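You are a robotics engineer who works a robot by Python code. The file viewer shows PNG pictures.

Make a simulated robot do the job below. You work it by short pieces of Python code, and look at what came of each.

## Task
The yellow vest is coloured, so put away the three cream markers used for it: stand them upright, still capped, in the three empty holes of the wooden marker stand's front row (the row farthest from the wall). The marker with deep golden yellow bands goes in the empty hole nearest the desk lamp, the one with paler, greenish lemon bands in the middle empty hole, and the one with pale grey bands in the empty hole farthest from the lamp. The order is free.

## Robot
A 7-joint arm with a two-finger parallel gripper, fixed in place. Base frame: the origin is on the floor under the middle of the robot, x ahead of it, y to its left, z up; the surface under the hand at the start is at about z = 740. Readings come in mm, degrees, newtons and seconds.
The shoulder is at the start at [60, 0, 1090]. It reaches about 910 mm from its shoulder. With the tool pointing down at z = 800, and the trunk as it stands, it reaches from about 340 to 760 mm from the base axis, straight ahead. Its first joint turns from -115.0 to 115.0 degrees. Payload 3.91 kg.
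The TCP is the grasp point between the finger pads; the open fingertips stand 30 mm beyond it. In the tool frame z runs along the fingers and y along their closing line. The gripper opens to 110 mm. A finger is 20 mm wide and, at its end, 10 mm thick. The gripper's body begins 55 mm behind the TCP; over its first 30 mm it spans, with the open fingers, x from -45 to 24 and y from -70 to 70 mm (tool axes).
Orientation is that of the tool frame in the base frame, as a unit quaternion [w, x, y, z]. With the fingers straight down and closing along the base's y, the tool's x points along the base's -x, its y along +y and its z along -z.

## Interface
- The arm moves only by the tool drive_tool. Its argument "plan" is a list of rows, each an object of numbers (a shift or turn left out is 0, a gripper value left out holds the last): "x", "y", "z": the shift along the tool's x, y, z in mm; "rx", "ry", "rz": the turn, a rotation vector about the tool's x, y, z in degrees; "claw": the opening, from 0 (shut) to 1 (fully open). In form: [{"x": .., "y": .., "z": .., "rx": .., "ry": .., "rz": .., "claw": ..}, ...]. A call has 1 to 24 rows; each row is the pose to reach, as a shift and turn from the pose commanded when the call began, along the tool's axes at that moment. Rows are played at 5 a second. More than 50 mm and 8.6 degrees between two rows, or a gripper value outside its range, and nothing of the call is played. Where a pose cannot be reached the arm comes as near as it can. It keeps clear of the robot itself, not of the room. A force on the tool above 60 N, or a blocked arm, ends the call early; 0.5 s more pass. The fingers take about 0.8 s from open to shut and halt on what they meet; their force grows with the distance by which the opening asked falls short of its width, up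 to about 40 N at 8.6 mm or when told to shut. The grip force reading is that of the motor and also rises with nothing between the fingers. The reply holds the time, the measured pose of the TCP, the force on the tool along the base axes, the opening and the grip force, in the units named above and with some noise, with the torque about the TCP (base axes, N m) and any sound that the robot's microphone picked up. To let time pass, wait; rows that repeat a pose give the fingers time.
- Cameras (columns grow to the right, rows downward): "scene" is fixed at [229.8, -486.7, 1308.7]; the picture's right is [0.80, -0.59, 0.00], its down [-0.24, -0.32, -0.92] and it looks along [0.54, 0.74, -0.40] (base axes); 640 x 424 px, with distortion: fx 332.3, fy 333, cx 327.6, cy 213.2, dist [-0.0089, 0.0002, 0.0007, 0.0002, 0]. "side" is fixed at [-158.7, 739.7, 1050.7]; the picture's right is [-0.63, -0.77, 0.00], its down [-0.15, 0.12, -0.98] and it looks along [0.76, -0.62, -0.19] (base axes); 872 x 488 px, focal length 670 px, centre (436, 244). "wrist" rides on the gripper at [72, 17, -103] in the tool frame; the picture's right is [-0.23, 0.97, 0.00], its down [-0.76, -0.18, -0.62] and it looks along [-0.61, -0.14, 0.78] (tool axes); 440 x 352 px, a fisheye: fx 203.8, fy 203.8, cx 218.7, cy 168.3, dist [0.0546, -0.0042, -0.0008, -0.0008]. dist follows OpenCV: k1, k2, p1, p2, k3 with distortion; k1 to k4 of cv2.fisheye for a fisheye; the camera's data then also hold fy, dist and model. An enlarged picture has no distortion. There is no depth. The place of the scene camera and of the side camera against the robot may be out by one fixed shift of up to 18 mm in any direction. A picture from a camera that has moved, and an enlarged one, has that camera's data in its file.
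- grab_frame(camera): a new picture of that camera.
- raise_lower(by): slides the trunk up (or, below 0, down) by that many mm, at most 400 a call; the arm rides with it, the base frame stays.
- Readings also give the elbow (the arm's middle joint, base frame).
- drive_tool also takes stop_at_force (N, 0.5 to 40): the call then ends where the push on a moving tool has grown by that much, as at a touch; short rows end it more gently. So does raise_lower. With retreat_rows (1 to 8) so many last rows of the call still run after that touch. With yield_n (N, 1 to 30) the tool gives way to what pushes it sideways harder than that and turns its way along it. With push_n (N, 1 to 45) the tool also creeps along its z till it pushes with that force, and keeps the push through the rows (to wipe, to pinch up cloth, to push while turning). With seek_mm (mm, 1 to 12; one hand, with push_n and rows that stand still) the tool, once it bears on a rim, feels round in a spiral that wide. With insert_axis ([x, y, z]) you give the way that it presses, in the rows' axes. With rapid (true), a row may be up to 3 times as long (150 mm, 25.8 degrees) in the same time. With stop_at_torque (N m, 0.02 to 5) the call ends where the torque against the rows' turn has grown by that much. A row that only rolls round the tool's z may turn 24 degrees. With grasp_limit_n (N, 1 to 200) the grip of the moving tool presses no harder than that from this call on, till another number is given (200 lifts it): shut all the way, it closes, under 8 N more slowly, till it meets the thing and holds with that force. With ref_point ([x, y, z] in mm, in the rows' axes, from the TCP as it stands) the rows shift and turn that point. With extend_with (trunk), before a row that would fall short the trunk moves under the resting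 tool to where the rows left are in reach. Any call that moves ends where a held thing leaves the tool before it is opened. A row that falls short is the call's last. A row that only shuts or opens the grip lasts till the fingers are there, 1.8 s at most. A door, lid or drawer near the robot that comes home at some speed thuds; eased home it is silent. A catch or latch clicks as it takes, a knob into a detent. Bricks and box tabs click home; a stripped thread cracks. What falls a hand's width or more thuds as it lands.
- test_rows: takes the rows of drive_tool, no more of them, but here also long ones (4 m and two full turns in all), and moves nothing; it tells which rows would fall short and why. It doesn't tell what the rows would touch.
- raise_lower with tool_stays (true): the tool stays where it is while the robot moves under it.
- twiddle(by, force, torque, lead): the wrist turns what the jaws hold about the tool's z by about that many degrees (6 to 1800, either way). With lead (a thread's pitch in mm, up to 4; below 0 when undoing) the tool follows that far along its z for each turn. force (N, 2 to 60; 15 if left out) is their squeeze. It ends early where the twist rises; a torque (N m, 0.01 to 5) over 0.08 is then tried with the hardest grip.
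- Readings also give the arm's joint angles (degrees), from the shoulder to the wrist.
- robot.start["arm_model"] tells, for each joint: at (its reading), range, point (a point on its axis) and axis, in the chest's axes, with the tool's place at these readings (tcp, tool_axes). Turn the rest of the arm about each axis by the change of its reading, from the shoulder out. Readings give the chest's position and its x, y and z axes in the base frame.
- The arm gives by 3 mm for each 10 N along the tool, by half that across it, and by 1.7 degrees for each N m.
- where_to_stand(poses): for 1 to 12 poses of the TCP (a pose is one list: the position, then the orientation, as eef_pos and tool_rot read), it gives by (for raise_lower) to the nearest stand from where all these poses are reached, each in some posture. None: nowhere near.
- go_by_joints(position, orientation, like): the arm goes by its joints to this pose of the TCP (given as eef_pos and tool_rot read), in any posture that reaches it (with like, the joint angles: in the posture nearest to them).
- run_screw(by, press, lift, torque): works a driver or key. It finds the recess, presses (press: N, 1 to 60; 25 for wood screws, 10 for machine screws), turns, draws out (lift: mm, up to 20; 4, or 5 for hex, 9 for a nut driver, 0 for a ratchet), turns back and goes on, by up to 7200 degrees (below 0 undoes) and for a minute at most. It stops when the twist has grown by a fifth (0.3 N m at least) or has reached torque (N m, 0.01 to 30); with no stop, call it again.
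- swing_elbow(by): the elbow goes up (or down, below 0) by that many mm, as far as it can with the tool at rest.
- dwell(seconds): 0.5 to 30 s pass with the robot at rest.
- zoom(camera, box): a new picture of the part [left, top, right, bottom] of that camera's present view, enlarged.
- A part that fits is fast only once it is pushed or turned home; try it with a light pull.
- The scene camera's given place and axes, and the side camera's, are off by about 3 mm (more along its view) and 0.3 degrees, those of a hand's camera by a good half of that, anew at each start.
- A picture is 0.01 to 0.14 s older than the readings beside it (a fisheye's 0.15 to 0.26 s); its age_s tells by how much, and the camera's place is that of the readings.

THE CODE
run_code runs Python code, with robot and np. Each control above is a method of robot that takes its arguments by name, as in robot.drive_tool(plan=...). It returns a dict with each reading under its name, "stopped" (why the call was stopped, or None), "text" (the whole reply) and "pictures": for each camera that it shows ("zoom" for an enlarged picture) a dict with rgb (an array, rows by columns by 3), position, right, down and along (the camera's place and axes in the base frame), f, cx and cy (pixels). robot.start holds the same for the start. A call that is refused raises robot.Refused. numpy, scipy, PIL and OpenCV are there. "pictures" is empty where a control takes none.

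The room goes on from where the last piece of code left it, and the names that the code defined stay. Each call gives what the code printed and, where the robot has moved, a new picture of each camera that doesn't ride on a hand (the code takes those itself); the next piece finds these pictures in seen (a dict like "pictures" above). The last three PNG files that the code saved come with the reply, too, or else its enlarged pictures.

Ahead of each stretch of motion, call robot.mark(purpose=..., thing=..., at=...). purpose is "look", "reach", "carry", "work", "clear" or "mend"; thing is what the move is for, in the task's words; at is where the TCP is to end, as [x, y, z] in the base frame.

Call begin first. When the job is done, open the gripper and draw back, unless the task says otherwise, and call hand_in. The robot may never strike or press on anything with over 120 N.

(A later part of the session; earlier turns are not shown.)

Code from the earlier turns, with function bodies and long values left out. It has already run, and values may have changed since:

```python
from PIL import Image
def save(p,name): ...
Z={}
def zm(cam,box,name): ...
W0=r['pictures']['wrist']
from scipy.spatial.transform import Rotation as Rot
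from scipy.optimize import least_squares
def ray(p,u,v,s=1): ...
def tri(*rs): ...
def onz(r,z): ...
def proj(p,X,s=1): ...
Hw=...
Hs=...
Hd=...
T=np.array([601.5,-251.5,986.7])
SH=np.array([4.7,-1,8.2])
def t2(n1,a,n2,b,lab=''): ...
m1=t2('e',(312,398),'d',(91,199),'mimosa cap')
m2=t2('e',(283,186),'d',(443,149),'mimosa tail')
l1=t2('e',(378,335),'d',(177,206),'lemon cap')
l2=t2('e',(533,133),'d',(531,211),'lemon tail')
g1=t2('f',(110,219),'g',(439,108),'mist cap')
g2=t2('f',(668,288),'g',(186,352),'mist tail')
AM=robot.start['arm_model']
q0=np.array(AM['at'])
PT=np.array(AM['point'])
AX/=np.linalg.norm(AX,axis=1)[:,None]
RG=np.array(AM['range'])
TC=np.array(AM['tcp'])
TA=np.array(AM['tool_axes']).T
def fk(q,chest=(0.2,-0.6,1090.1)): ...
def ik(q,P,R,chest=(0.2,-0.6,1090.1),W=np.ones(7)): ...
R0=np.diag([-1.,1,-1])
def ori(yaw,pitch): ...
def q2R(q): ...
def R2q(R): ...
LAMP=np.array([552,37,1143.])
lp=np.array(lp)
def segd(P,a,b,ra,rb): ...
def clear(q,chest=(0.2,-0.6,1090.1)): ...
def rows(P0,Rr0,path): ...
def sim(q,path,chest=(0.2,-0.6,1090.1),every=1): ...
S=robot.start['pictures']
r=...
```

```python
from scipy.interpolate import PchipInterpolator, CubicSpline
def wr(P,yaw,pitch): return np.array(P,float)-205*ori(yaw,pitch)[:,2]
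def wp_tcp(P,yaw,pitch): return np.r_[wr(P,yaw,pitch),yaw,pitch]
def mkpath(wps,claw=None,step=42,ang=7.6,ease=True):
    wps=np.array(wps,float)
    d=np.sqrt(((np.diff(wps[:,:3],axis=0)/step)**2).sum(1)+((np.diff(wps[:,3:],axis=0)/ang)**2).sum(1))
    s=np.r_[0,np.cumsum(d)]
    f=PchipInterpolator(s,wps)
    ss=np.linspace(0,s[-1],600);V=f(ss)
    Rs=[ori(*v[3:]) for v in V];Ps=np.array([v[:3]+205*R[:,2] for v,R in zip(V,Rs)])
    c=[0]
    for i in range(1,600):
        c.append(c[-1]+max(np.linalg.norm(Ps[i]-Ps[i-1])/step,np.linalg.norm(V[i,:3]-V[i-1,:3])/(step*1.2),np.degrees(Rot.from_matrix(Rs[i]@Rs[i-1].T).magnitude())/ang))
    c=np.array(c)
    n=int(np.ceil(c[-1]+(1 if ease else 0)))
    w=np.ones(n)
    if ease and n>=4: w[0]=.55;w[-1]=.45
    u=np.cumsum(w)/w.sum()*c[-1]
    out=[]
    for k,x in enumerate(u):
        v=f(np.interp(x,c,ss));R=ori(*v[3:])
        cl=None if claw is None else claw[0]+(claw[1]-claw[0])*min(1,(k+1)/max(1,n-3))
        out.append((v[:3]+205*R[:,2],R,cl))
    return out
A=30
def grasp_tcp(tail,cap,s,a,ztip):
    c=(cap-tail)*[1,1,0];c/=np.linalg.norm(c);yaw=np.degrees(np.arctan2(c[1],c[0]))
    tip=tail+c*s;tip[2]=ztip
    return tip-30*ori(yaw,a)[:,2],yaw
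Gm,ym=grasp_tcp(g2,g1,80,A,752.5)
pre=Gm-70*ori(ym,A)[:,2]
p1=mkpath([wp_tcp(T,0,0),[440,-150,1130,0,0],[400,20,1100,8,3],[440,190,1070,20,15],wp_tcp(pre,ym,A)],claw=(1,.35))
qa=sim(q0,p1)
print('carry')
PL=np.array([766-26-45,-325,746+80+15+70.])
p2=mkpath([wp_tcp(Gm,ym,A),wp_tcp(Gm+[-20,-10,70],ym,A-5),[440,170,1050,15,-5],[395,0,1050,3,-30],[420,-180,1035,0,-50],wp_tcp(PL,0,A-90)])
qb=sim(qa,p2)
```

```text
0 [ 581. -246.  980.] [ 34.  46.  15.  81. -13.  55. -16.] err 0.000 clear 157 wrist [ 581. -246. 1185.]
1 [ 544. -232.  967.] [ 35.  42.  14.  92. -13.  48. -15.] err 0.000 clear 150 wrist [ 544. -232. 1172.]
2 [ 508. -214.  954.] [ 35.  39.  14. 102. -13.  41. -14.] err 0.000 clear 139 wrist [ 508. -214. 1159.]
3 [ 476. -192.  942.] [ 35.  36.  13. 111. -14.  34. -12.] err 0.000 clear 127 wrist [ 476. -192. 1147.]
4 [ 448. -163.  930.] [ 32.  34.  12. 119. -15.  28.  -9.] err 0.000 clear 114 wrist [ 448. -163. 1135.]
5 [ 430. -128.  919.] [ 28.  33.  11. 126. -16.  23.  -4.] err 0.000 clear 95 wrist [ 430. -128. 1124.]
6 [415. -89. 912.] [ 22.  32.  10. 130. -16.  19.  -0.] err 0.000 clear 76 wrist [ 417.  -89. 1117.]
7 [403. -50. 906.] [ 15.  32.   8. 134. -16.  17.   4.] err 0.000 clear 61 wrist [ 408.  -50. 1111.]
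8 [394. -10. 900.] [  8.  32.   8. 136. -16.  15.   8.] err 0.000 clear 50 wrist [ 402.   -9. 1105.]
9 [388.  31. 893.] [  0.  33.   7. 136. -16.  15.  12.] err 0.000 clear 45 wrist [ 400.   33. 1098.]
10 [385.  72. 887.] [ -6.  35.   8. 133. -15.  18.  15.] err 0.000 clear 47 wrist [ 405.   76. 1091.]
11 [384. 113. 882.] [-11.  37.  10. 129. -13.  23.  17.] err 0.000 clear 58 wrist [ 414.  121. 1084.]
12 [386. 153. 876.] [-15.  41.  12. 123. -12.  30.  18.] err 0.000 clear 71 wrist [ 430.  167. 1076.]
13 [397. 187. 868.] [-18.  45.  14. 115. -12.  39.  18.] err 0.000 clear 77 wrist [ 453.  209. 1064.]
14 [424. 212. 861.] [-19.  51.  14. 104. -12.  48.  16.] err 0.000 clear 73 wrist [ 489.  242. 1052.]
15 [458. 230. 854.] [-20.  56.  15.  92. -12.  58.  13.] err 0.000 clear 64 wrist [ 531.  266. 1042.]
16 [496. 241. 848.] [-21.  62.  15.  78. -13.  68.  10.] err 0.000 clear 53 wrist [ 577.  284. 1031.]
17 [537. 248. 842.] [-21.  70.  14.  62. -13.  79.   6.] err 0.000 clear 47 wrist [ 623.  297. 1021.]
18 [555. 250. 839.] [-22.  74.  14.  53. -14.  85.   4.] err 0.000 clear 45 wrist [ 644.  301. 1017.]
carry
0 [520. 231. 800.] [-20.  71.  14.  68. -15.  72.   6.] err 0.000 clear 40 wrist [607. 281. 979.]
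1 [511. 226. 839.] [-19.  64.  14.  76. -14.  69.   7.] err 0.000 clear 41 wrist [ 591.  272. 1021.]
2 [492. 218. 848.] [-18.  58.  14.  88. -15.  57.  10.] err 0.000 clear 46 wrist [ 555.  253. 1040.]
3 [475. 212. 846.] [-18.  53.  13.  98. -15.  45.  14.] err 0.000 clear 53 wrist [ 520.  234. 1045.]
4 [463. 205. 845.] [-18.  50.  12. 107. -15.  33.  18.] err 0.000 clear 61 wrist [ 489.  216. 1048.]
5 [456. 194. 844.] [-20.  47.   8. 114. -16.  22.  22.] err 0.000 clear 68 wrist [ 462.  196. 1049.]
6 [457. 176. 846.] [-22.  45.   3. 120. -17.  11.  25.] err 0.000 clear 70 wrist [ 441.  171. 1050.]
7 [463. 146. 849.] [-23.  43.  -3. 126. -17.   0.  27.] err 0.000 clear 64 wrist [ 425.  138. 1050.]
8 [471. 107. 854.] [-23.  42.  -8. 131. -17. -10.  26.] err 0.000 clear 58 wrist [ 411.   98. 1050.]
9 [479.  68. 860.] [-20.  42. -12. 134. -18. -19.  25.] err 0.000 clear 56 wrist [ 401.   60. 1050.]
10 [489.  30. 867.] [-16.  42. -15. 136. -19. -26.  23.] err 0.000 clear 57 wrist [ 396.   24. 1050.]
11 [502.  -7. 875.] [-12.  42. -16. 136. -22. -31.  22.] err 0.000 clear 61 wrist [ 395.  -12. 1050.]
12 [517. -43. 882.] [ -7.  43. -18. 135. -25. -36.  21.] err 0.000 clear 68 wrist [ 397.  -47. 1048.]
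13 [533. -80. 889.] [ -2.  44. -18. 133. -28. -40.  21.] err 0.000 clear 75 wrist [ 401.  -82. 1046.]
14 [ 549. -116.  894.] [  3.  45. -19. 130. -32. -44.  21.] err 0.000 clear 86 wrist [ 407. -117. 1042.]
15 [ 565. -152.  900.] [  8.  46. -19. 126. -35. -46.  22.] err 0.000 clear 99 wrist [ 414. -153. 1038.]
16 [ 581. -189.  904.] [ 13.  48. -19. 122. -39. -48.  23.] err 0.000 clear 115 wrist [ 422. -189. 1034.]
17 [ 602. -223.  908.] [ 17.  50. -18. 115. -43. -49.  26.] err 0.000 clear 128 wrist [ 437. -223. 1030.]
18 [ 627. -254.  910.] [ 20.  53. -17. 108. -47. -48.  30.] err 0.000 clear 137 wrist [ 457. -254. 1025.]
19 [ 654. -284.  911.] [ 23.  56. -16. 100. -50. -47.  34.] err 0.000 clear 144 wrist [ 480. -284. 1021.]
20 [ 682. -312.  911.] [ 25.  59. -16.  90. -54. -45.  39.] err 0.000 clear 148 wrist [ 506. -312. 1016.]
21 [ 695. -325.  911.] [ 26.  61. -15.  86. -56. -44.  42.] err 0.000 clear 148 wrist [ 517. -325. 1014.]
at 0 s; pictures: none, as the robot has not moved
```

```python
cmdP=T.copy();cmdR=q2R(robot.start['tool_rot']);last=robot.start;LOG=[]
def show(r):
    print({k:r[k] for k in r if k not in('text','pictures','chest axes','trunk travel left (down, up)')})
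def go(path,test=True,**kw):
    global cmdP,cmdR,last
    for i in range(0,len(path),24):
        ch=path[i:i+24];pl=rows(cmdP,cmdR,ch)
        if test:
            t=robot.test_rows(plan=pl)
            if 'every row is in reach' not in t['text']: print('TEST',t['text']);return None
        r=robot.drive_tool(plan=pl,**kw);last=r;LOG.append(r);show(r)
        if r['stopped']:
            cmdP=np.array(r['eef_pos']);cmdR=q2R(r['tool_rot']);print(r['text']);return r
        cmdP,cmdR=ch[-1][0].copy(),ch[-1][1].copy()
    print('pos err',np.array(r['eef_pos'])-cmdP,'rot err',Rot.from_matrix(q2R(r['tool_rot'])@cmdR.T).as_rotvec(degrees=True))
    return r
def wshot(name,s=3):
    p=robot.grab_frame(camera='wrist')['pictures']['wrist'];Z[name]=p
    Image.fromarray(p['rgb']).resize((440*s,352*s),Image.BICUBIC).save(name+'.png');return p
def zs(cam,box,name,s=1):
    p=robot.zoom(camera=cam,box=[float(b) for b in box])['pictures']['zoom'];Z[name]=p
    h,w=p['rgb'].shape[:2];Image.fromarray(p['rgb']).resize((w*s,h*s),Image.BICUBIC).save(name+'.png');return p
p1=mkpath([wp_tcp(T,0,0),[440,-150,1130,0,0],[392,20,1100,8,3],[432,195,1065,20,15],[565,272,1025,ym,27]],claw=(1,.33))
sim(q0,p1,every=3)
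robot.mark(purpose='reach',thing='marker with pale grey bands',at=Gm.round().tolist())
r=go(p1)
print(clear(np.array(r['joint angles']),r['chest position']))
wshot('w1')
```

```text
0 [ 581. -246.  980.] [ 34.  46.  15.  81. -13.  55. -16.] err 0.000 clear 157 wrist [ 581. -246. 1185.]
3 [ 479. -193.  942.] [ 35.  36.  14. 111. -14.  35. -12.] err 0.000 clear 127 wrist [ 479. -193. 1147.]
6 [414. -97. 913.] [ 23.  32.  10. 130. -16.  20.  -1.] err 0.000 clear 83 wrist [ 416.  -97. 1118.]
9 [381.  18. 895.] [  2.  32.   7. 137. -16.  14.  11.] err 0.000 clear 54 wrist [ 392.   19. 1100.]
12 [377. 137. 876.] [-14.  39.  10. 128. -12.  25.  19.] err 0.000 clear 73 wrist [ 413.  147. 1077.]
15 [431. 216. 852.] [-20.  53.  14. 100. -12.  51.  14.] err 0.000 clear 70 wrist [ 501.  250. 1041.]
17 [484. 225. 842.] [-20.  61.  14.  83. -14.  65.   9.] err 0.000 clear 51 wrist [ 565.  272. 1025.]
{'stopped': None, 'time_s': 4.0, 'eef_pos': [483.0, 225.9, 841.0], 'tool_rot': [-0.228, -0.254, 0.938, -0.061], 'ft_force': [-0.7, 0.2, 0.0], 'ft_torque': [0.03, 0.01, 0.0], 'finger_gap': 36.1, 'grip_force': 0.0, 'joint angles': [-20.1, 61.2, 14.0, 82.5, -13.5, 65.6, 8.4], 'elbow': [394.4, 130.7, 1240.7], "joints allow a turn about the tool's z of": [220.0, -210.0], 'chest position': [0.3, -1.1, 1089.3]}
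pos err [-1.39  0.42 -1.34] rot err [-0.08  0.3   0.3 ]
50.761309011433795
at 4 s; pictures: scene, side, w1.png
```

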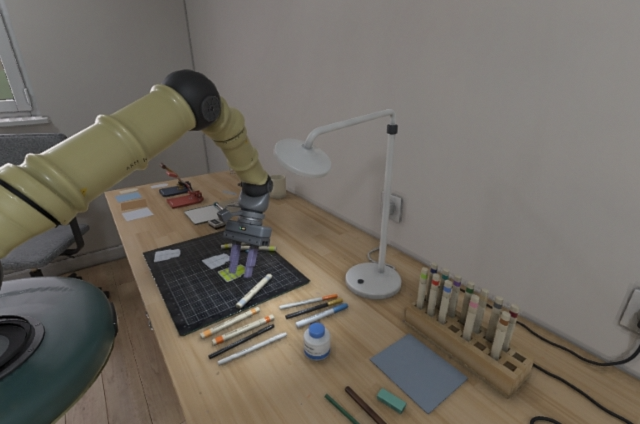

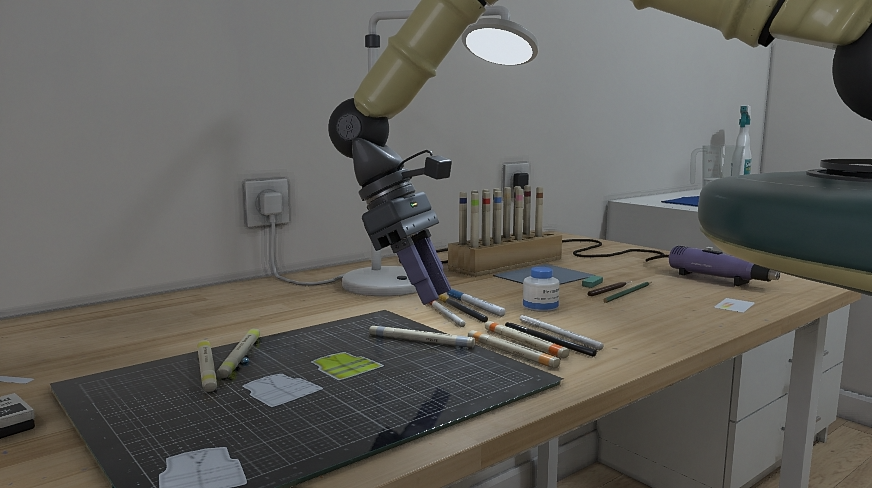

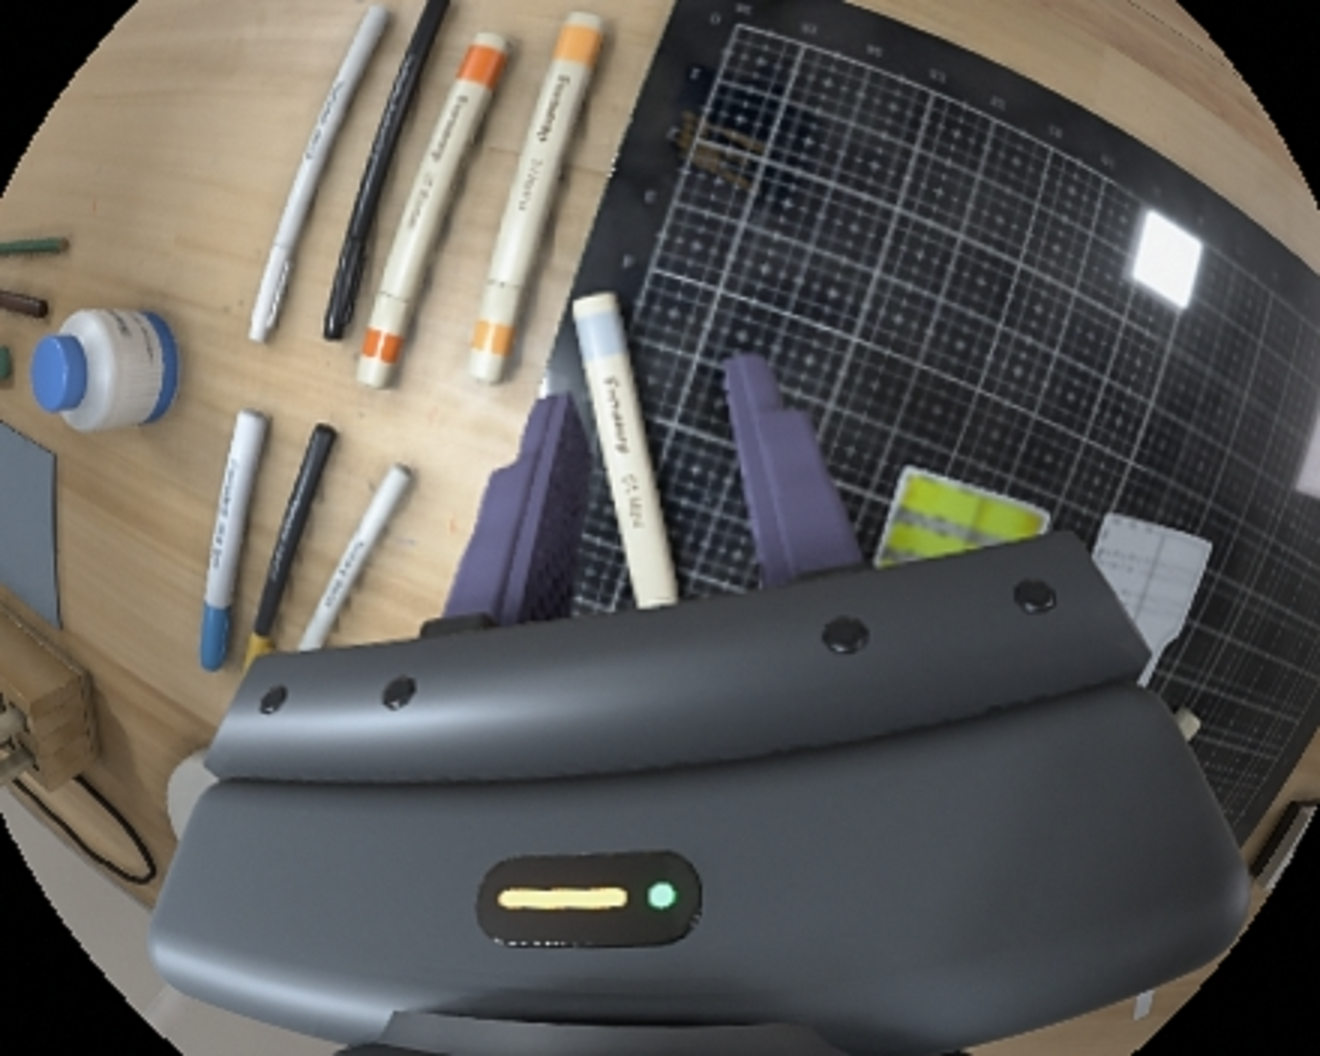

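```python
R1=last
zs('wrist',[150,80,290,220],'w1z',2)
zs('side',[335,190,500,320],'w1d',1)
zs('scene',[200,200,300,285],'w1s',2)
print(onz(ray(Z['w1'],594,297,3),753),g2)
```

```text
[446.38 181.06 753.  ] [442.43 185.12 753.19]
at 4 s; pictures: w1z.png, w1d.png, w1s.png
```

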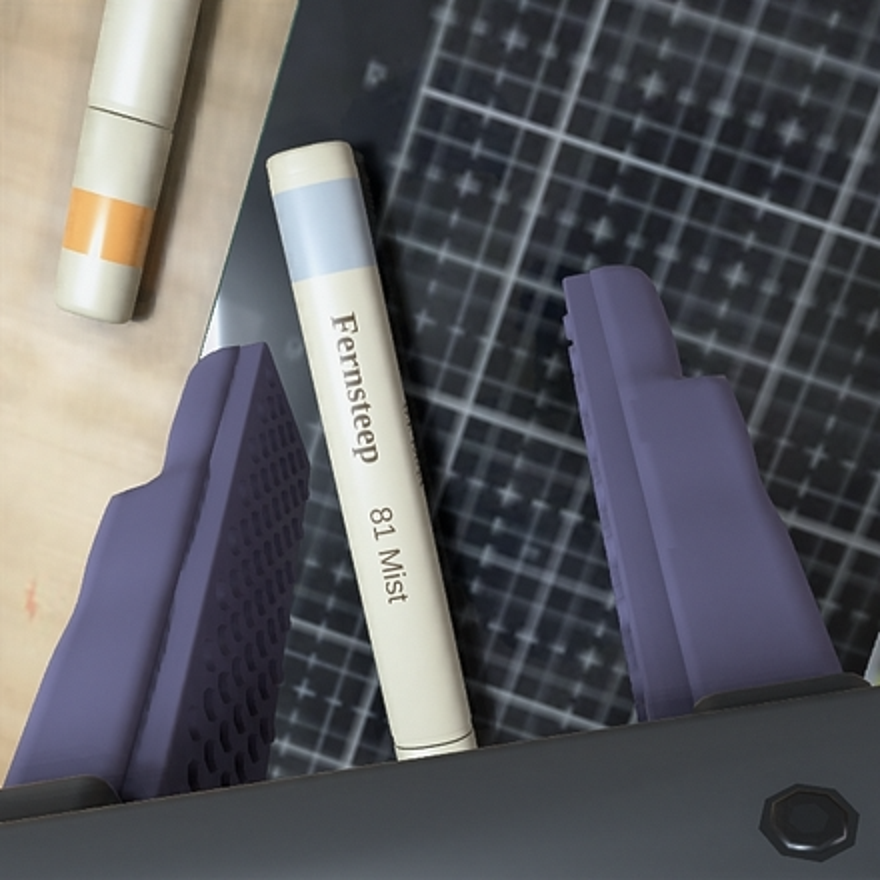

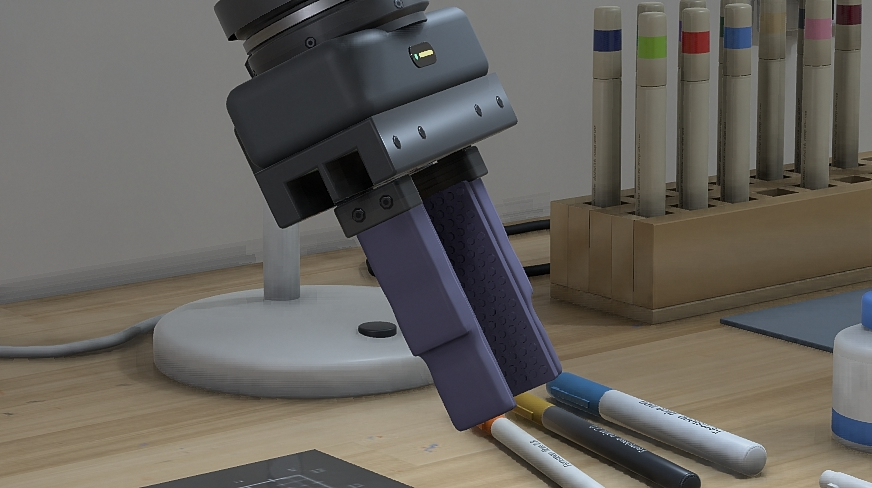

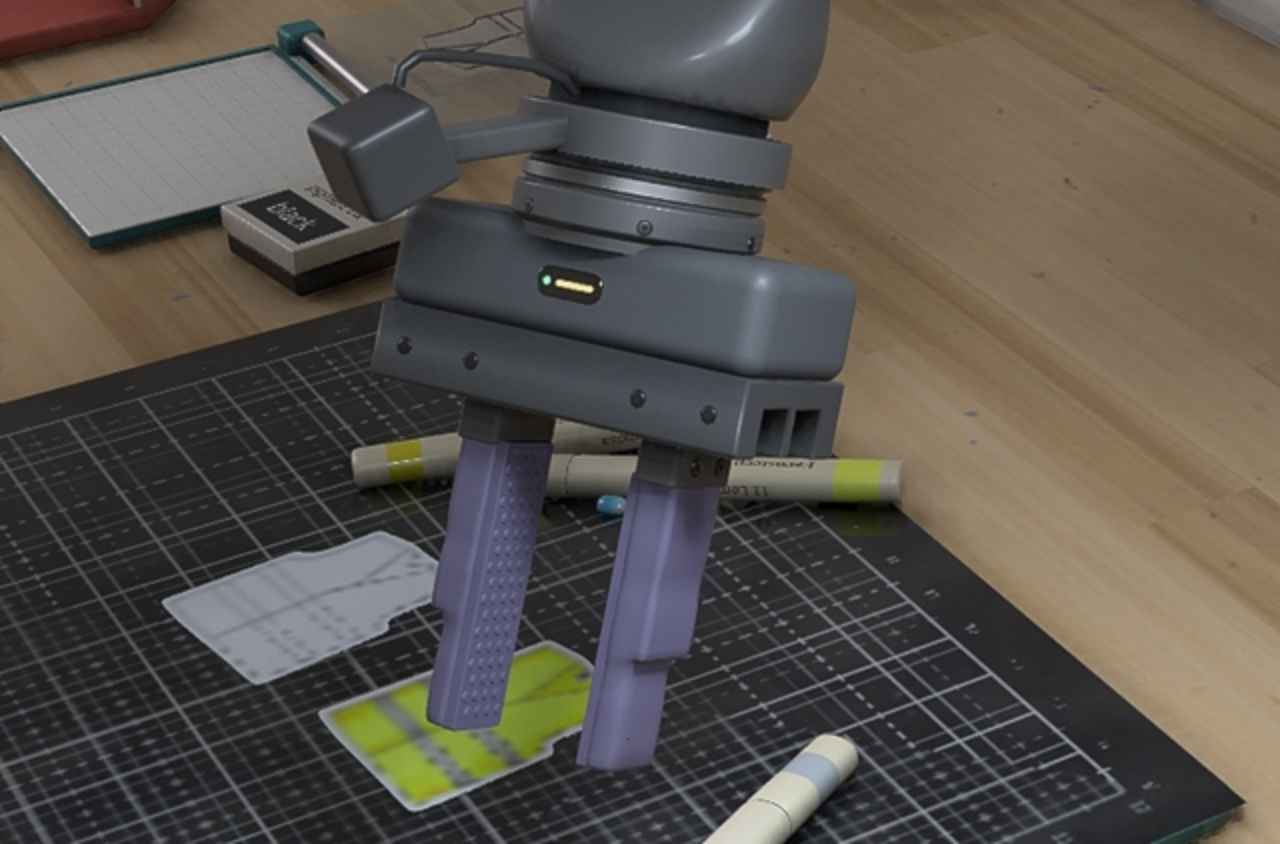

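```python
Z['w0']=W0
def pose(r): return np.array(r['eef_pos'],float),q2R(r['tool_rot'])
STOP={0:pose(robot.start),1:pose(R1)}
def camof(n):
    p=Z[n]['position']
    return 'scene' if np.allclose(p,S['scene']['position']) else 'side' if np.allclose(p,S['side']['position']) else 'wrist'
OBS=[] # pic,scale,stop,point,u,v,sigma(px in shown picture)
def ob(pic,s,stop,d,sg=1.5):
    for k,(u,v) in d.items(): OBS.append((pic,s,stop,k,u,v,sg))
for h in(4,6,8):
    ob('s3',3,0,{f'h{h}{i}':Hw[h][i] for i in range(4)},2.5)
    ob('s1',1,0,{f'h{h}{i}':Hs[h][i] for i in range(4)},1.5)
    ob('s2',1,0,{f'h{h}{i}':Hd[h][i] for i in range(4)},3)
sn=['T1','T2','T3','T4','TL']
ob('t1',1,0,dict(zip(sn,[(383,157),(424,157),(520,157),(557,157),(467,80)])),1)
ob('t2',1,0,dict(zip(sn,[(185,51),(228,73),(343,132),(396,160),(274,37)])),1)
ob('w0',3,0,dict(zip(sn,[(1034,595),(846,635),(399,692),(273,698),(662,895)])),3)
ob('w1d',1,1,dict(zip(sn,[(397,142),(422,132),(478,110),(500,102),(416,57)])),1)
ob('w1s',2,1,dict(zip(sn,[(404,345),(471,360),(638,398),(709,414),(546,280)])),2)
ob('w1z',2,1,{'Tfa':(265,343),'Tfb':(309,463),'Tfc':(563,278)},3)
ob('w1s',2,1,{'Tfc':(456,729),'Tfd':(499,724),'Tfa':(577,764)},3)
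ob('w1d',1,1,{'Tfa':(555,378),'Tfc':(516,404)},3)
ob('s2',1,0,{'card':(580,384)},3);ob('s1',1,0,{'card':(170,378)});ob('s3',3,0,{'card':(373,429)},3)
ob('w1',3,1,{'vest1':(906,466),'vest2':(1049,512),'wv1':(1110,514),'wv2':(1211,541),'bottle':(51,374)},2.5)
ob('w1s',2,1,{'vest1':(411,809),'vest2':(320,711),'wv1':(256,683),'wv2':(163,603),'matc':(1244,801)},2.5)
ob('l3',1,0,{'matc':(407,436)},2)
ob('c',1,0,{'bottle':(547,379)},2);ob('a',1,0,{'bottle':(424,293)},1.5);ob('w0',3,0,{'bottle':(1064,45)},4)
ob('e',1,0,{'bead':(485,271)});ob('d',1,0,{'bead':(299,230)})
PRI={'T1':([24,45,-64.5],[1,1,2]),'T2':([24,25,-64.5],[1,1,2]),'T3':([24,-25,-64.5],[1,1,2]),'T4':([24,-45,-64.5],[1,1,2]),'TL':([25,6,-88],[3,3,3]),
 'Tfa':([10,-18.05,30],[.6,.4,.6]),'Tfb':([-10,-18.05,30],[.6,.4,.6]),'Tfc':([10,18.05,30],[.6,.4,.6]),'Tfd':([-10,18.05,30],[.6,.4,.6]),'card':([725,-275,741],[50,50,2])}
CAL={'scene':np.r_[-SH,0,0,0],'side':np.r_[-SH,0,0,0],'wrist':np.zeros(6)};DS={}
def cray(pic,u,v,s=1,stop=None,cal=None,ds=None,raw=None):
    cal=cal or CAL;ds=DS if ds is None else ds
    o,d=raw if raw is not None else ray(Z[pic],u,v,s);c=CO.setdefault(pic,camof(pic));k=cal[c]
    if c!='wrist': return o+k[:3],Rot.from_rotvec(k[3:],degrees=True).apply(d)
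    P,R=STOP[stop];o=o+R@k[:3];d=Rot.from_rotvec(R@k[3:],degrees=True).apply(d)
    return o,d
CO={}
PTS={}
def bundle(verbose=True):
    global CAL,DS
    names=sorted({o[3] for o in OBS});raws=[ray(Z[o[0]],o[4],o[5],o[1]) for o in OBS]
    x0=[]
    for n in names:
        if n in PRI and n[0]=='T': x0.append(PRI[n][0])
        else: x0.append(tri(*[cray(o[0],0,0,1,o[2],raw=rw) for o,rw in zip(OBS,raws) if o[3]==n])[0])
    stops=sorted(STOP)
    x0=np.r_[CAL['scene'],CAL['side'],CAL['wrist'],np.zeros(6*len(stops)),np.ravel(x0)]
    k0=18+6*len(stops)
    def res(x,det=False):
        cal={'scene':x[:6],'side':x[6:12],'wrist':x[12:18]};ds=dict(zip(stops,x[18:k0].reshape(-1,6)));pts=dict(zip(names,x[k0:].reshape(-1,3)))
        RM={c:Rot.from_rotvec(cal[c][3:],degrees=True).as_matrix() for c in cal};RD={s:Rot.from_rotvec(ds[s][3:],degrees=True).as_matrix() for s in stops}
        out=[]
        for o,(oo,d) in zip(OBS,raws):
            c=CO.setdefault(o[0],camof(o[0]));P,R=STOP[o[2]];dd=ds[o[2]];X=pts[o[3]]
            if c=='wrist':
                oo=P+dd[:3]+RD[o[2]]@(oo-P+R@cal[c][:3]);d=RD[o[2]]@R@RM[c]@R.T@d
            else: oo=oo+cal[c][:3];d=RM[c]@d
            if o[3][0]=='T': X=P+dd[:3]+RD[o[2]]@R@X
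            v=X-oo;e=(v/np.linalg.norm(v)-d)*Z[o[0]]['f']*o[1]/o[6]
            out.append(e)
            if det and np.linalg.norm(e)>2.2:print('res',o,np.linalg.norm(e))
        out+=[(x[:3]-x[6:9])/4,(x[:3]+x[6:9])/2/12,x[3:6]/.3,x[9:12]/.3,x[12:15]/1.7,x[15:18]/.17]
        for s in stops: out+=[ds[s][:3]/.4,ds[s][3:]/.12]
        for n in PRI:
            if n in pts: out.append((pts[n]-PRI[n][0])/PRI[n][1])
        return np.concatenate(out)
    so=least_squares(res,x0,loss='soft_l1',max_nfev=25);x=so.x;res(x,True)
    CAL={'scene':x[:6],'side':x[6:12],'wrist':x[12:18]};DS=dict(zip(stops,x[18:k0].reshape(-1,6)));PTS.update(zip(names,x[k0:].reshape(-1,3)))
    print(CAL,DS,so.cost)
    if verbose:
        for n in names:print(n,PTS[n])
bundle()
def t3(*obs,lab=''):
    X,e=tri(*[cray(*o) for o in obs]);print(lab,X,e);return X
m1=t3(('e',312,398),('d',91,199),lab='mimosa cap');m2=t3(('e',283,186),('d',443,149),lab='mimosa tail')
l1=t3(('e',378,335),('d',177,206),lab='lemon cap');l2=t3(('e',533,133),('d',531,211),lab='lemon tail')
g1=t3(('f',110,219),('g',439,108),lab='mist cap');g2=t3(('f',668,288),('g',186,352),lab='mist tail')
for z in(750,752):print([onz(cray('w1z',u,v,2,1),z) for u,v in[(267,160),(352,146),(396,750),(474,737)]])
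```

```text
{'scene': array([ -3.31,   3.71, -12.34,  -0.08,  -0.1 ,  -0.1 ]), 'side': array([-5.75, -0.34, -9.24, -0.03, -0.06,  0.11]), 'wrist': array([ 1.06,  0.39,  0.23, -0.03,  0.01,  0.02])} {0: array([ 0.  , -0.06, -0.07, -0.1 , -0.08, -0.02]), 1: array([ 0.  ,  0.06,  0.04,  0.03,  0.11, -0.03])} 18.673908956867393
T1 [ 24.08  46.09 -63.73]
T2 [ 24.01  25.36 -63.79]
T3 [ 23.94 -24.98 -63.86]
T4 [ 23.91 -45.62 -63.79]
TL [ 25.35   6.74 -87.8 ]
Tfa [  9.6  -18.58  29.92]
Tfb [ -9.65 -18.43  30.02]
Tfc [ 9.63 18.58 29.86]
Tfd [-9.78 18.2  29.96]
bead [580.4  431.73 747.82]
bottle [529.24 -40.35 801.75]
card [ 725.34 -274.66  742.08]
h40 [ 758.85 -214.82  791.4 ]
h41 [ 758.16 -195.6   792.06]
h42 [ 774.15 -195.58  791.97]
h43 [ 775.12 -214.8   791.33]
h60 [ 758.95 -274.58  791.44]
h61 [ 758.34 -255.33  791.9 ]
h62 [ 773.97 -255.45  792.37]
h63 [ 774.95 -274.77  791.53]
h80 [ 758.94 -334.64  791.44]
h81 [ 758.25 -315.28  791.99]
h82 [ 773.88 -315.49  792.24]
h83 [ 774.73 -334.75  791.61]
matc [655.16 172.71 746.04]
vest1 [463.66 306.35 747.93]
vest2 [459.92 369.31 748.23]
wv1 [450.79 399.42 745.65]
wv2 [442.21 459.71 746.69]
mimosa cap [518.49 498.55 752.35] [0.38 0.38]
mimosa tail [656.87 453.05 752.65] [1.58 1.58]
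lemon cap [545.28 472.71 752.03] [0.56 0.56]
lemon tail [660.87 382.31 752.12] [0.58 0.58]
mist cap [571.19 256.11 751.61] [0.29 0.29]
mist tail [444.78 182.73 751.93] [0.06 0.06]
[array([449.36, 173.97, 750.  ]), array([442.4 , 187.92, 750.  ]), array([547.29, 230.59, 750.  ]), array([539.32, 244.09, 750.  ])]
[array([449.45, 174.51, 752.  ]), array([442.55, 188.33, 752.  ]), array([546.47, 230.6 , 752.  ]), array([538.57, 243.98, 752.  ])]
at 4 s; pictures: none, as the robot has not moved
```

```python
Gm,ym=grasp_tcp(np.array([445.5,181.4,752]),np.array([542.5,237.5,752]),80,A,753.0)
print(Gm,ym)
cur=wp_tcp(cmdP,29.99,27)
p=mkpath([cur,wp_tcp(Gm+[-9,-4,32],ym,A-1),wp_tcp(Gm+[0,0,6],ym,A)],step=22,claw=(.33,.29))
p+=[(Gm,ori(ym,A),.29)]
sim(np.array(last['joint angles']),p)
r=go(p)
STOP[2]=pose(r)
zs('wrist',[150,80,290,220],'w2z',2)
zs('side',[370,275,500,365],'w2d',1)
```

```text
[527.74 228.96 778.98] 30.042963800983557
0 [493. 225. 837.] [-20.  63.  14.  80. -14.  67.   8.] err 0.000 clear 47 wrist [ 575.  272. 1019.]
1 [508. 225. 825.] [-20.  66.  13.  75. -14.  70.   7.] err 0.000 clear 42 wrist [ 592.  273. 1006.]
2 [519. 225. 810.] [-20.  69.  13.  70. -14.  72.   6.] err 0.000 clear 39 wrist [605. 275. 990.]
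3 [526. 227. 793.] [-20.  73.  13.  65. -14.  73.   5.] err 0.000 clear 38 wrist [614. 278. 971.]
4 [528. 229. 785.] [-21.  74.  13.  63. -14.  74.   5.] err 0.000 clear 39 wrist [617. 280. 962.]
5 [528. 229. 779.] [-21.  75.  13.  63. -14.  74.   5.] err 0.000 clear 39 wrist [617. 280. 956.]
{'stopped': None, 'time_s': 5.7, 'eef_pos': [527.5, 229.1, 777.7], 'tool_rot': [-0.25, -0.252, 0.932, -0.067], 'ft_force': [-0.9, -0.4, -0.1], 'ft_torque': [0.03, -0.03, 0.01], 'finger_gap': 32.1, 'grip_force': 0.2, 'joint angles': [-20.7, 74.7, 12.7, 63.5, -14.1, 73.5, 4.9], 'elbow': [415.1, 141.5, 1158.0], "joints allow a turn about the tool's z of": [200.0, -200.0], 'chest position': [0.4, -1.1, 1089.3]}
pos err [-0.24  0.14 -1.28] rot err [0.05 0.04 0.2 ]
at 6 s; pictures: scene, side, w2z.png, w2d.png
```

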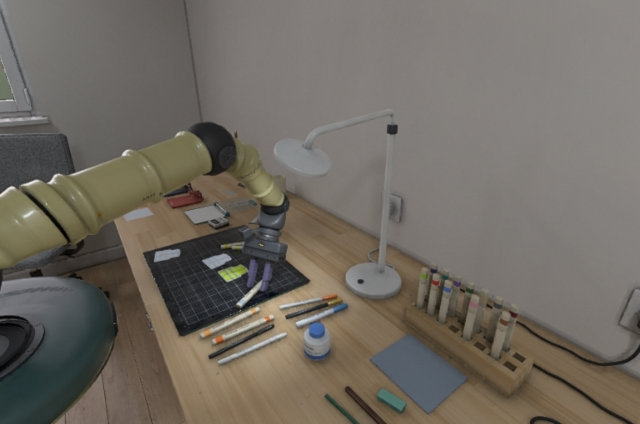

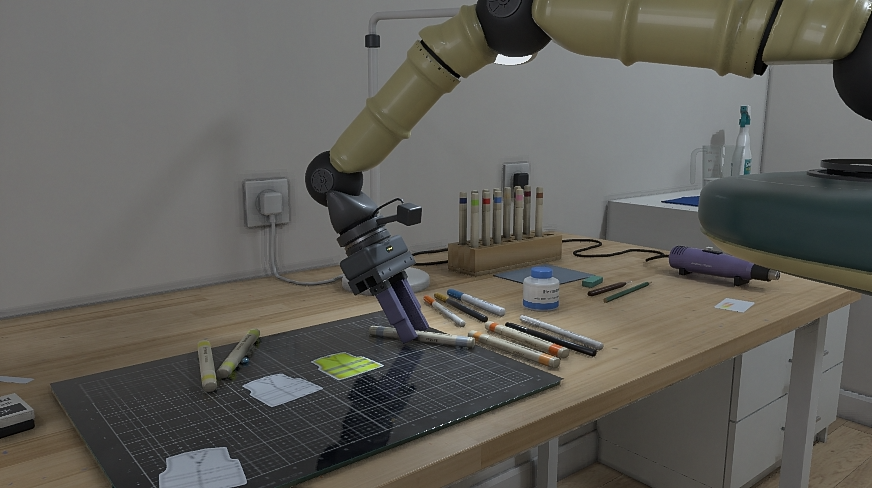

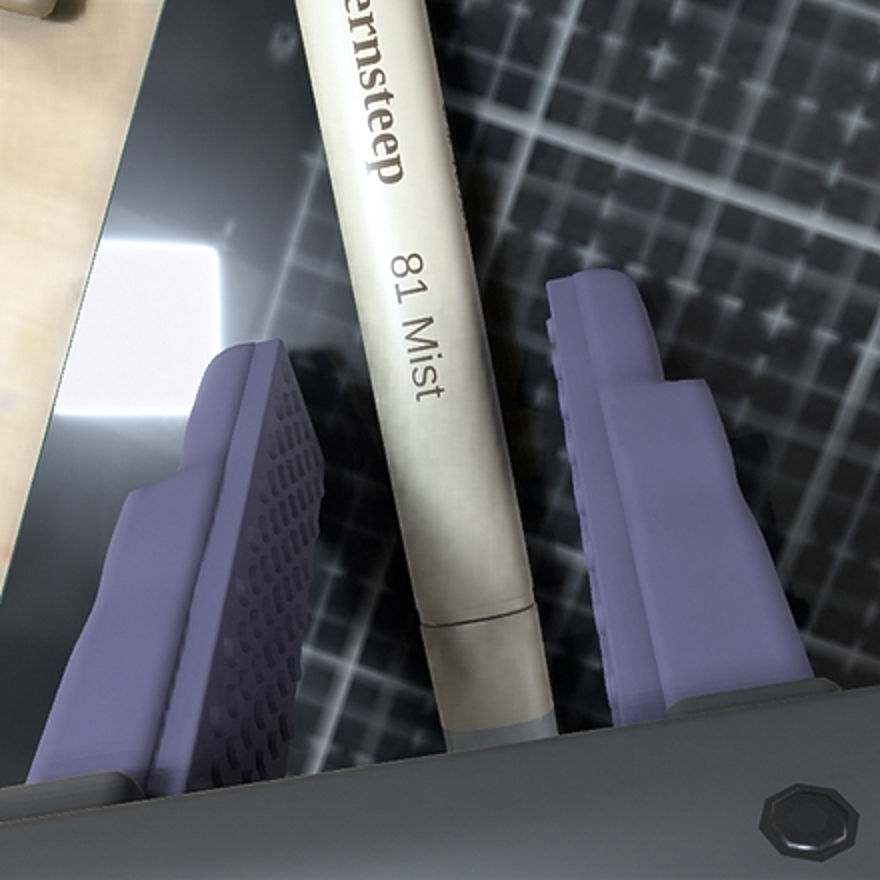

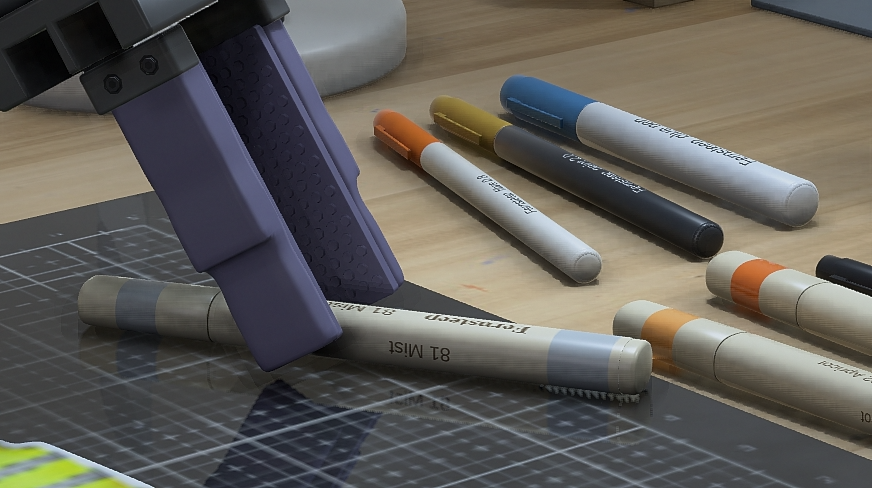

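```python
r=go([(cmdP,cmdR,0)],grasp_limit_n=25)
STOP[3]=pose(r)
zs('wrist',[140,20,320,220],'w3z',2)
```

```text
{'stopped': None, 'time_s': 7.1, 'eef_pos': [527.1, 229.4, 778.0], 'tool_rot': [-0.25, -0.252, 0.932, -0.067], 'ft_force': [-0.7, 0.1, -0.5], 'mean force': [-0.35, -0.12, 0.04], 'ft_torque': [-0.03, -0.02, 0.02], 'finger_gap': 14.1, 'grip_force': 24.1, 'joint angles': [-20.7, 74.6, 12.7, 63.6, -14.1, 73.5, 5.0], 'elbow': [414.5, 143.3, 1156.5], "joints allow a turn about the tool's z of": [200.0, -200.0], 'chest position': [0.4, -1.1, 1089.3]}
pos err [-0.64  0.44 -0.98] rot err [0.05 0.04 0.2 ]
at 7 s; pictures: scene, side, w3z.png
```

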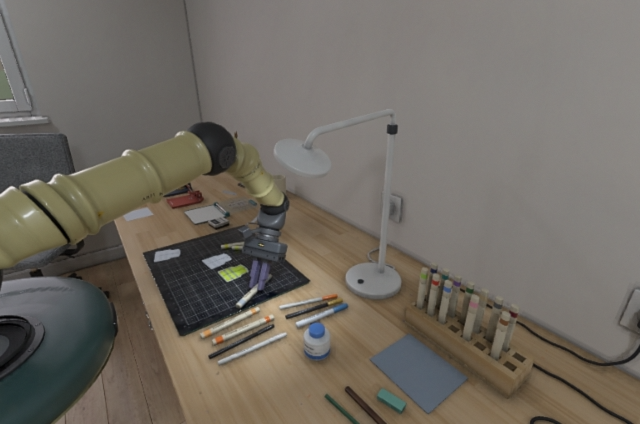

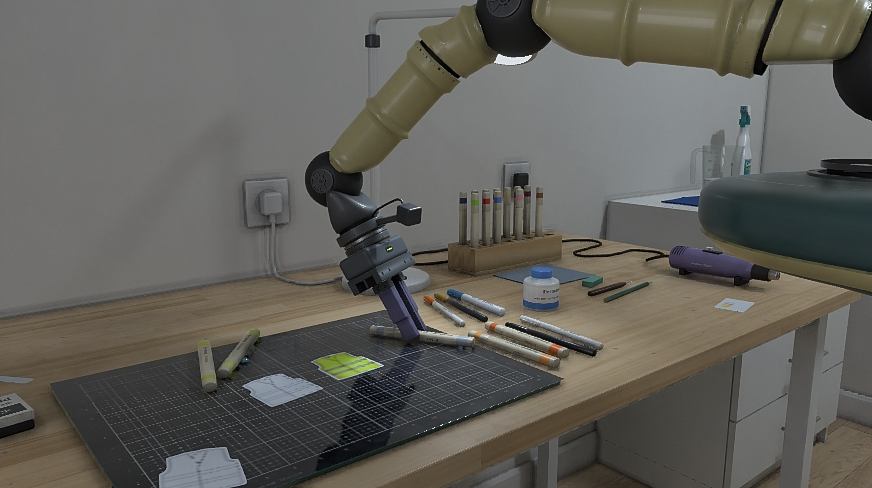

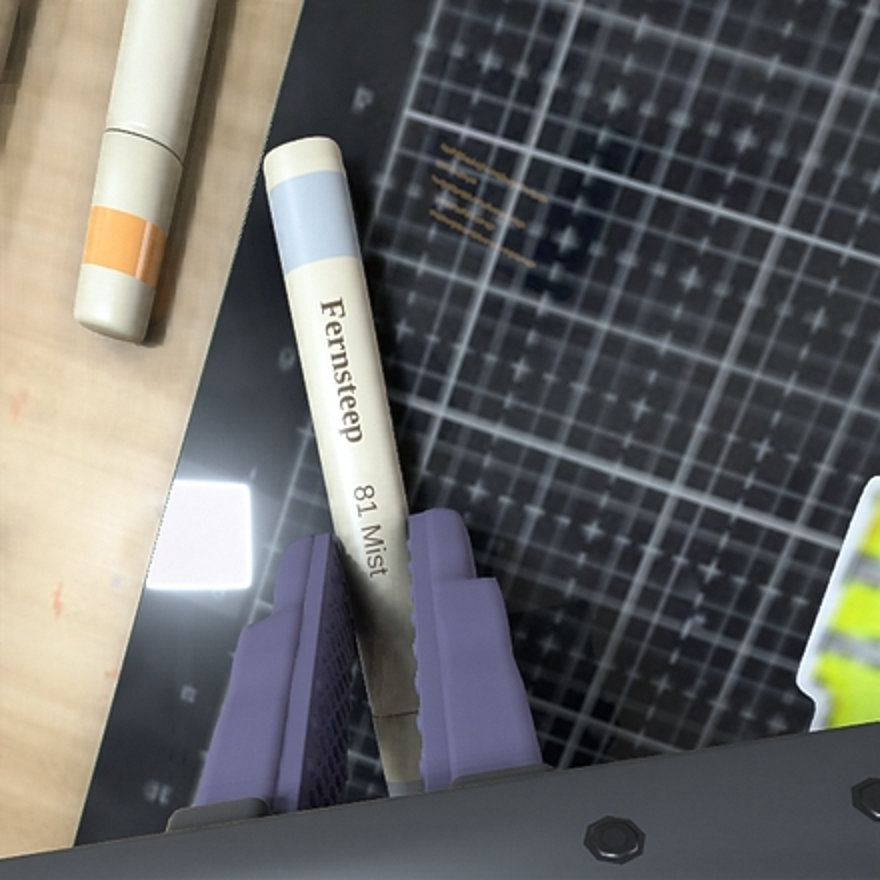

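```python
HOLE={h:np.mean([PTS[f'h{h}{i}'] for i in range(4)],0) for h in(4,6,8)};print(HOLE)
P,R=STOP[3];tail=R.T@(np.array([445.5,181.4,752])-P);tail[1]=0;axis=R.T@np.array([np.cos(np.radians(ym)),np.sin(np.radians(ym)),0]);print(tail,axis)
def obst(X):
    d1=np.hypot(max(0,np.hypot(X[0]-529,X[1]+40)-24),max(0,X[2]-803))
    d2=np.linalg.norm(np.maximum(0,np.maximum(np.array([746,-346,740])-X,X-np.array([812,-95,792]))))
    d3=np.linalg.norm(np.maximum(0,np.maximum(np.array([759,-303,740])-X,X-np.array([802,-105,895]))))
    return min(d1,d2,d3,X[2]-(757 if X[1]>-380 else 800))
def sim2(q,path,tail=None,axis=None,every=1):
    for i,(P,R,c) in enumerate(path):
        q,e=ik(q,P,R)
        if i%every==0 or i==len(path)-1:
            pts=[P+R@[0,0,30]] if tail is None else [P+R@(tail+axis*s) for s in np.linspace(0,146,8)]
            print(i,P.round(),q.round(),'e%.2f lamp %.0f'%(e,clear(q)),'obst %.0f cam %.0f'%(min(obst(x) for x in pts),obst(P+R@[72,17,-103])-25),'tail',pts[0].round())
    return q
RP=ori(0,A-90)
def tcp_for_tail(X,R=RP): return np.array(X)-R@tail
H=HOLE[8]
p2=mkpath([wp_tcp(Gm,ym,A),wp_tcp(Gm+[-14,-6,55],ym,A-2),[455,185,1075,17,3],[388,0,1105,3,-28],[415,-200,1085,0,-50],wp_tcp(tcp_for_tail(H+[-75,0,45]),0,A-90),wp_tcp(tcp_for_tail(H+[-14,0,20]),0,A-90)],step=44,ang=8)
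qb=sim2(np.array(last['joint angles']),p2,tail,axis)
```

```text
{4: array([ 766.57, -205.2 ,  791.69]), 6: array([ 766.55, -265.03,  791.81]), 8: array([ 766.45, -325.04,  791.82])}
[68.97  0.   69.87] [-0.87 -0.   -0.5 ]
0 [523. 227. 802.] [-20.  71.  13.  67. -14.  73.   5.] e0.00 lamp 39 obst 18 cam 145 tail [442. 180. 775.]
1 [509. 221. 839.] [-19.  64.  13.  76. -14.  69.   7.] e0.00 lamp 40 obst 52 cam 182 tail [428. 175. 809.]
2 [483. 214. 854.] [-18.  56.  14.  90. -13.  57.  10.] e0.00 lamp 48 obst 57 cam 194 tail [404. 173. 814.]
3 [462. 207. 860.] [-18.  51.  13. 101. -13.  44.  14.] e0.00 lamp 57 obst 53 cam 196 tail [384. 173. 810.]
4 [448. 195. 865.] [-18.  46.  11. 111. -13.  33.  18.] e0.00 lamp 65 obst 49 cam 195 tail [375. 169. 806.]
5 [445. 176. 873.] [-18.  42.   8. 118. -14.  22.  21.] e0.00 lamp 67 obst 47 cam 195 tail [377. 156. 804.]
6 [448. 147. 883.] [-18.  38.   4. 125. -15.  12.  23.] e0.00 lamp 58 obst 49 cam 196 tail [388. 134. 806.]
7 [454. 111. 895.] [-18.  35.  -2. 131. -16.   2.  24.] e0.00 lamp 50 obst 55 cam 198 tail [402. 103. 812.]
8 [463.  71. 907.] [-17.  33.  -7. 135. -17.  -7.  23.] e0.00 lamp 45 obst 61 cam 199 tail [420.  67. 818.]
9 [474.  32. 918.] [-13.  32. -10. 138. -19. -14.  21.] e0.00 lamp 43 obst 68 cam 200 tail [440.  30. 825.]
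10 [489.  -7. 926.] [ -7.  32. -11. 138. -22. -20.  20.] e0.00 lamp 44 obst 57 cam 199 tail [463.  -8. 832.]
11 [505. -45. 934.] [ -1.  32. -12. 137. -26. -25.  19.] e0.00 lamp 52 obst 39 cam 186 tail [487. -46. 837.]
12 [522. -83. 940.] [  5.  33. -11. 135. -31. -29.  19.] e0.00 lamp 66 obst 46 cam 178 tail [511. -84. 842.]
13 [ 538. -122.  945.] [ 11.  35. -11. 132. -35. -33.  20.] e0.00 lamp 87 obst 73 cam 176 tail [ 535. -122.  847.]
14 [ 555. -161.  950.] [ 16.  37. -11. 128. -40. -36.  21.] e0.00 lamp 112 obst 94 cam 179 tail [ 558. -161.  851.]
15 [ 572. -199.  953.] [ 21.  39. -10. 123. -45. -39.  23.] e0.00 lamp 143 obst 98 cam 182 tail [ 581. -199.  855.]
16 [ 590. -238.  954.] [ 26.  42.  -9. 117. -49. -41.  25.] e0.00 lamp 172 obst 100 cam 176 tail [ 605. -238.  857.]
17 [ 611. -275.  951.] [ 30.  46.  -8. 110. -53. -42.  28.] e0.00 lamp 188 obst 98 cam 167 tail [ 630. -275.  855.]
18 [ 636. -308.  945.] [ 32.  51.  -8. 101. -56. -43.  32.] e0.00 lamp 197 obst 92 cam 154 tail [ 659. -308.  849.]
19 [ 669. -325.  929.] [ 33.  56.  -7.  92. -58. -41.  35.] e0.00 lamp 190 obst 66 cam 137 tail [ 695. -325.  835.]
20 [ 709. -325.  913.] [ 31.  61.  -6.  83. -59. -38.  39.] e0.00 lamp 172 obst 29 cam 120 tail [ 735. -325.  819.]
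21 [ 726. -325.  906.] [ 31.  64.  -5.  78. -61. -36.  42.] e0.00 lamp 164 obst 20 cam 114 tail [ 752. -325.  812.]
at 7 s; pictures: none, as the robot has not moved
```

```python
robot.mark(purpose='carry',thing='marker with pale grey bands',at=tcp_for_tail([H[0],H[1],747]).round().tolist())
r=go(p2)
STOP[4]=pose(r)
zs('wrist',[140,0,320,200],'w4z',2)
def box(cam,X,w):
    u,v=proj(S[cam],np.array(X)-CAL[cam][:3]);h=w*S[cam]['rgb'].shape[0]/S[cam]['rgb'].shape[1];return [u-w/2,v-h/2,u+w/2,v+h/2]
zs('scene',box('scene',H+[0,0,55],150),'w4s',2)
zs('side',box('side',H+[0,0,70],200),'w4d',1)
```

```text
{'stopped': None, 'time_s': 12.0, 'eef_pos': [726.7, -323.8, 906.8], 'tool_rot': [0.502, -0.003, 0.865, 0.003], 'ft_force': [-0.1, 0.7, -0.7], 'ft_torque': [0.0, 0.02, -0.03], 'finger_gap': 14.1, 'grip_force': 22.8, 'joint angles': [31.3, 63.6, -4.1, 78.2, -61.2, -35.5, 41.3], 'elbow': [368.2, -190.6, 1231.3], "joints allow a turn about the tool's z of": [340.0, -280.0], 'chest position': [0.1, 0.2, 1089.2]}
pos err [0.27 1.24 0.32] rot err [ 0.13 -0.26  0.47]
at 12 s; pictures: scene, side, w4z.png, w4s.png, w4d.png
```

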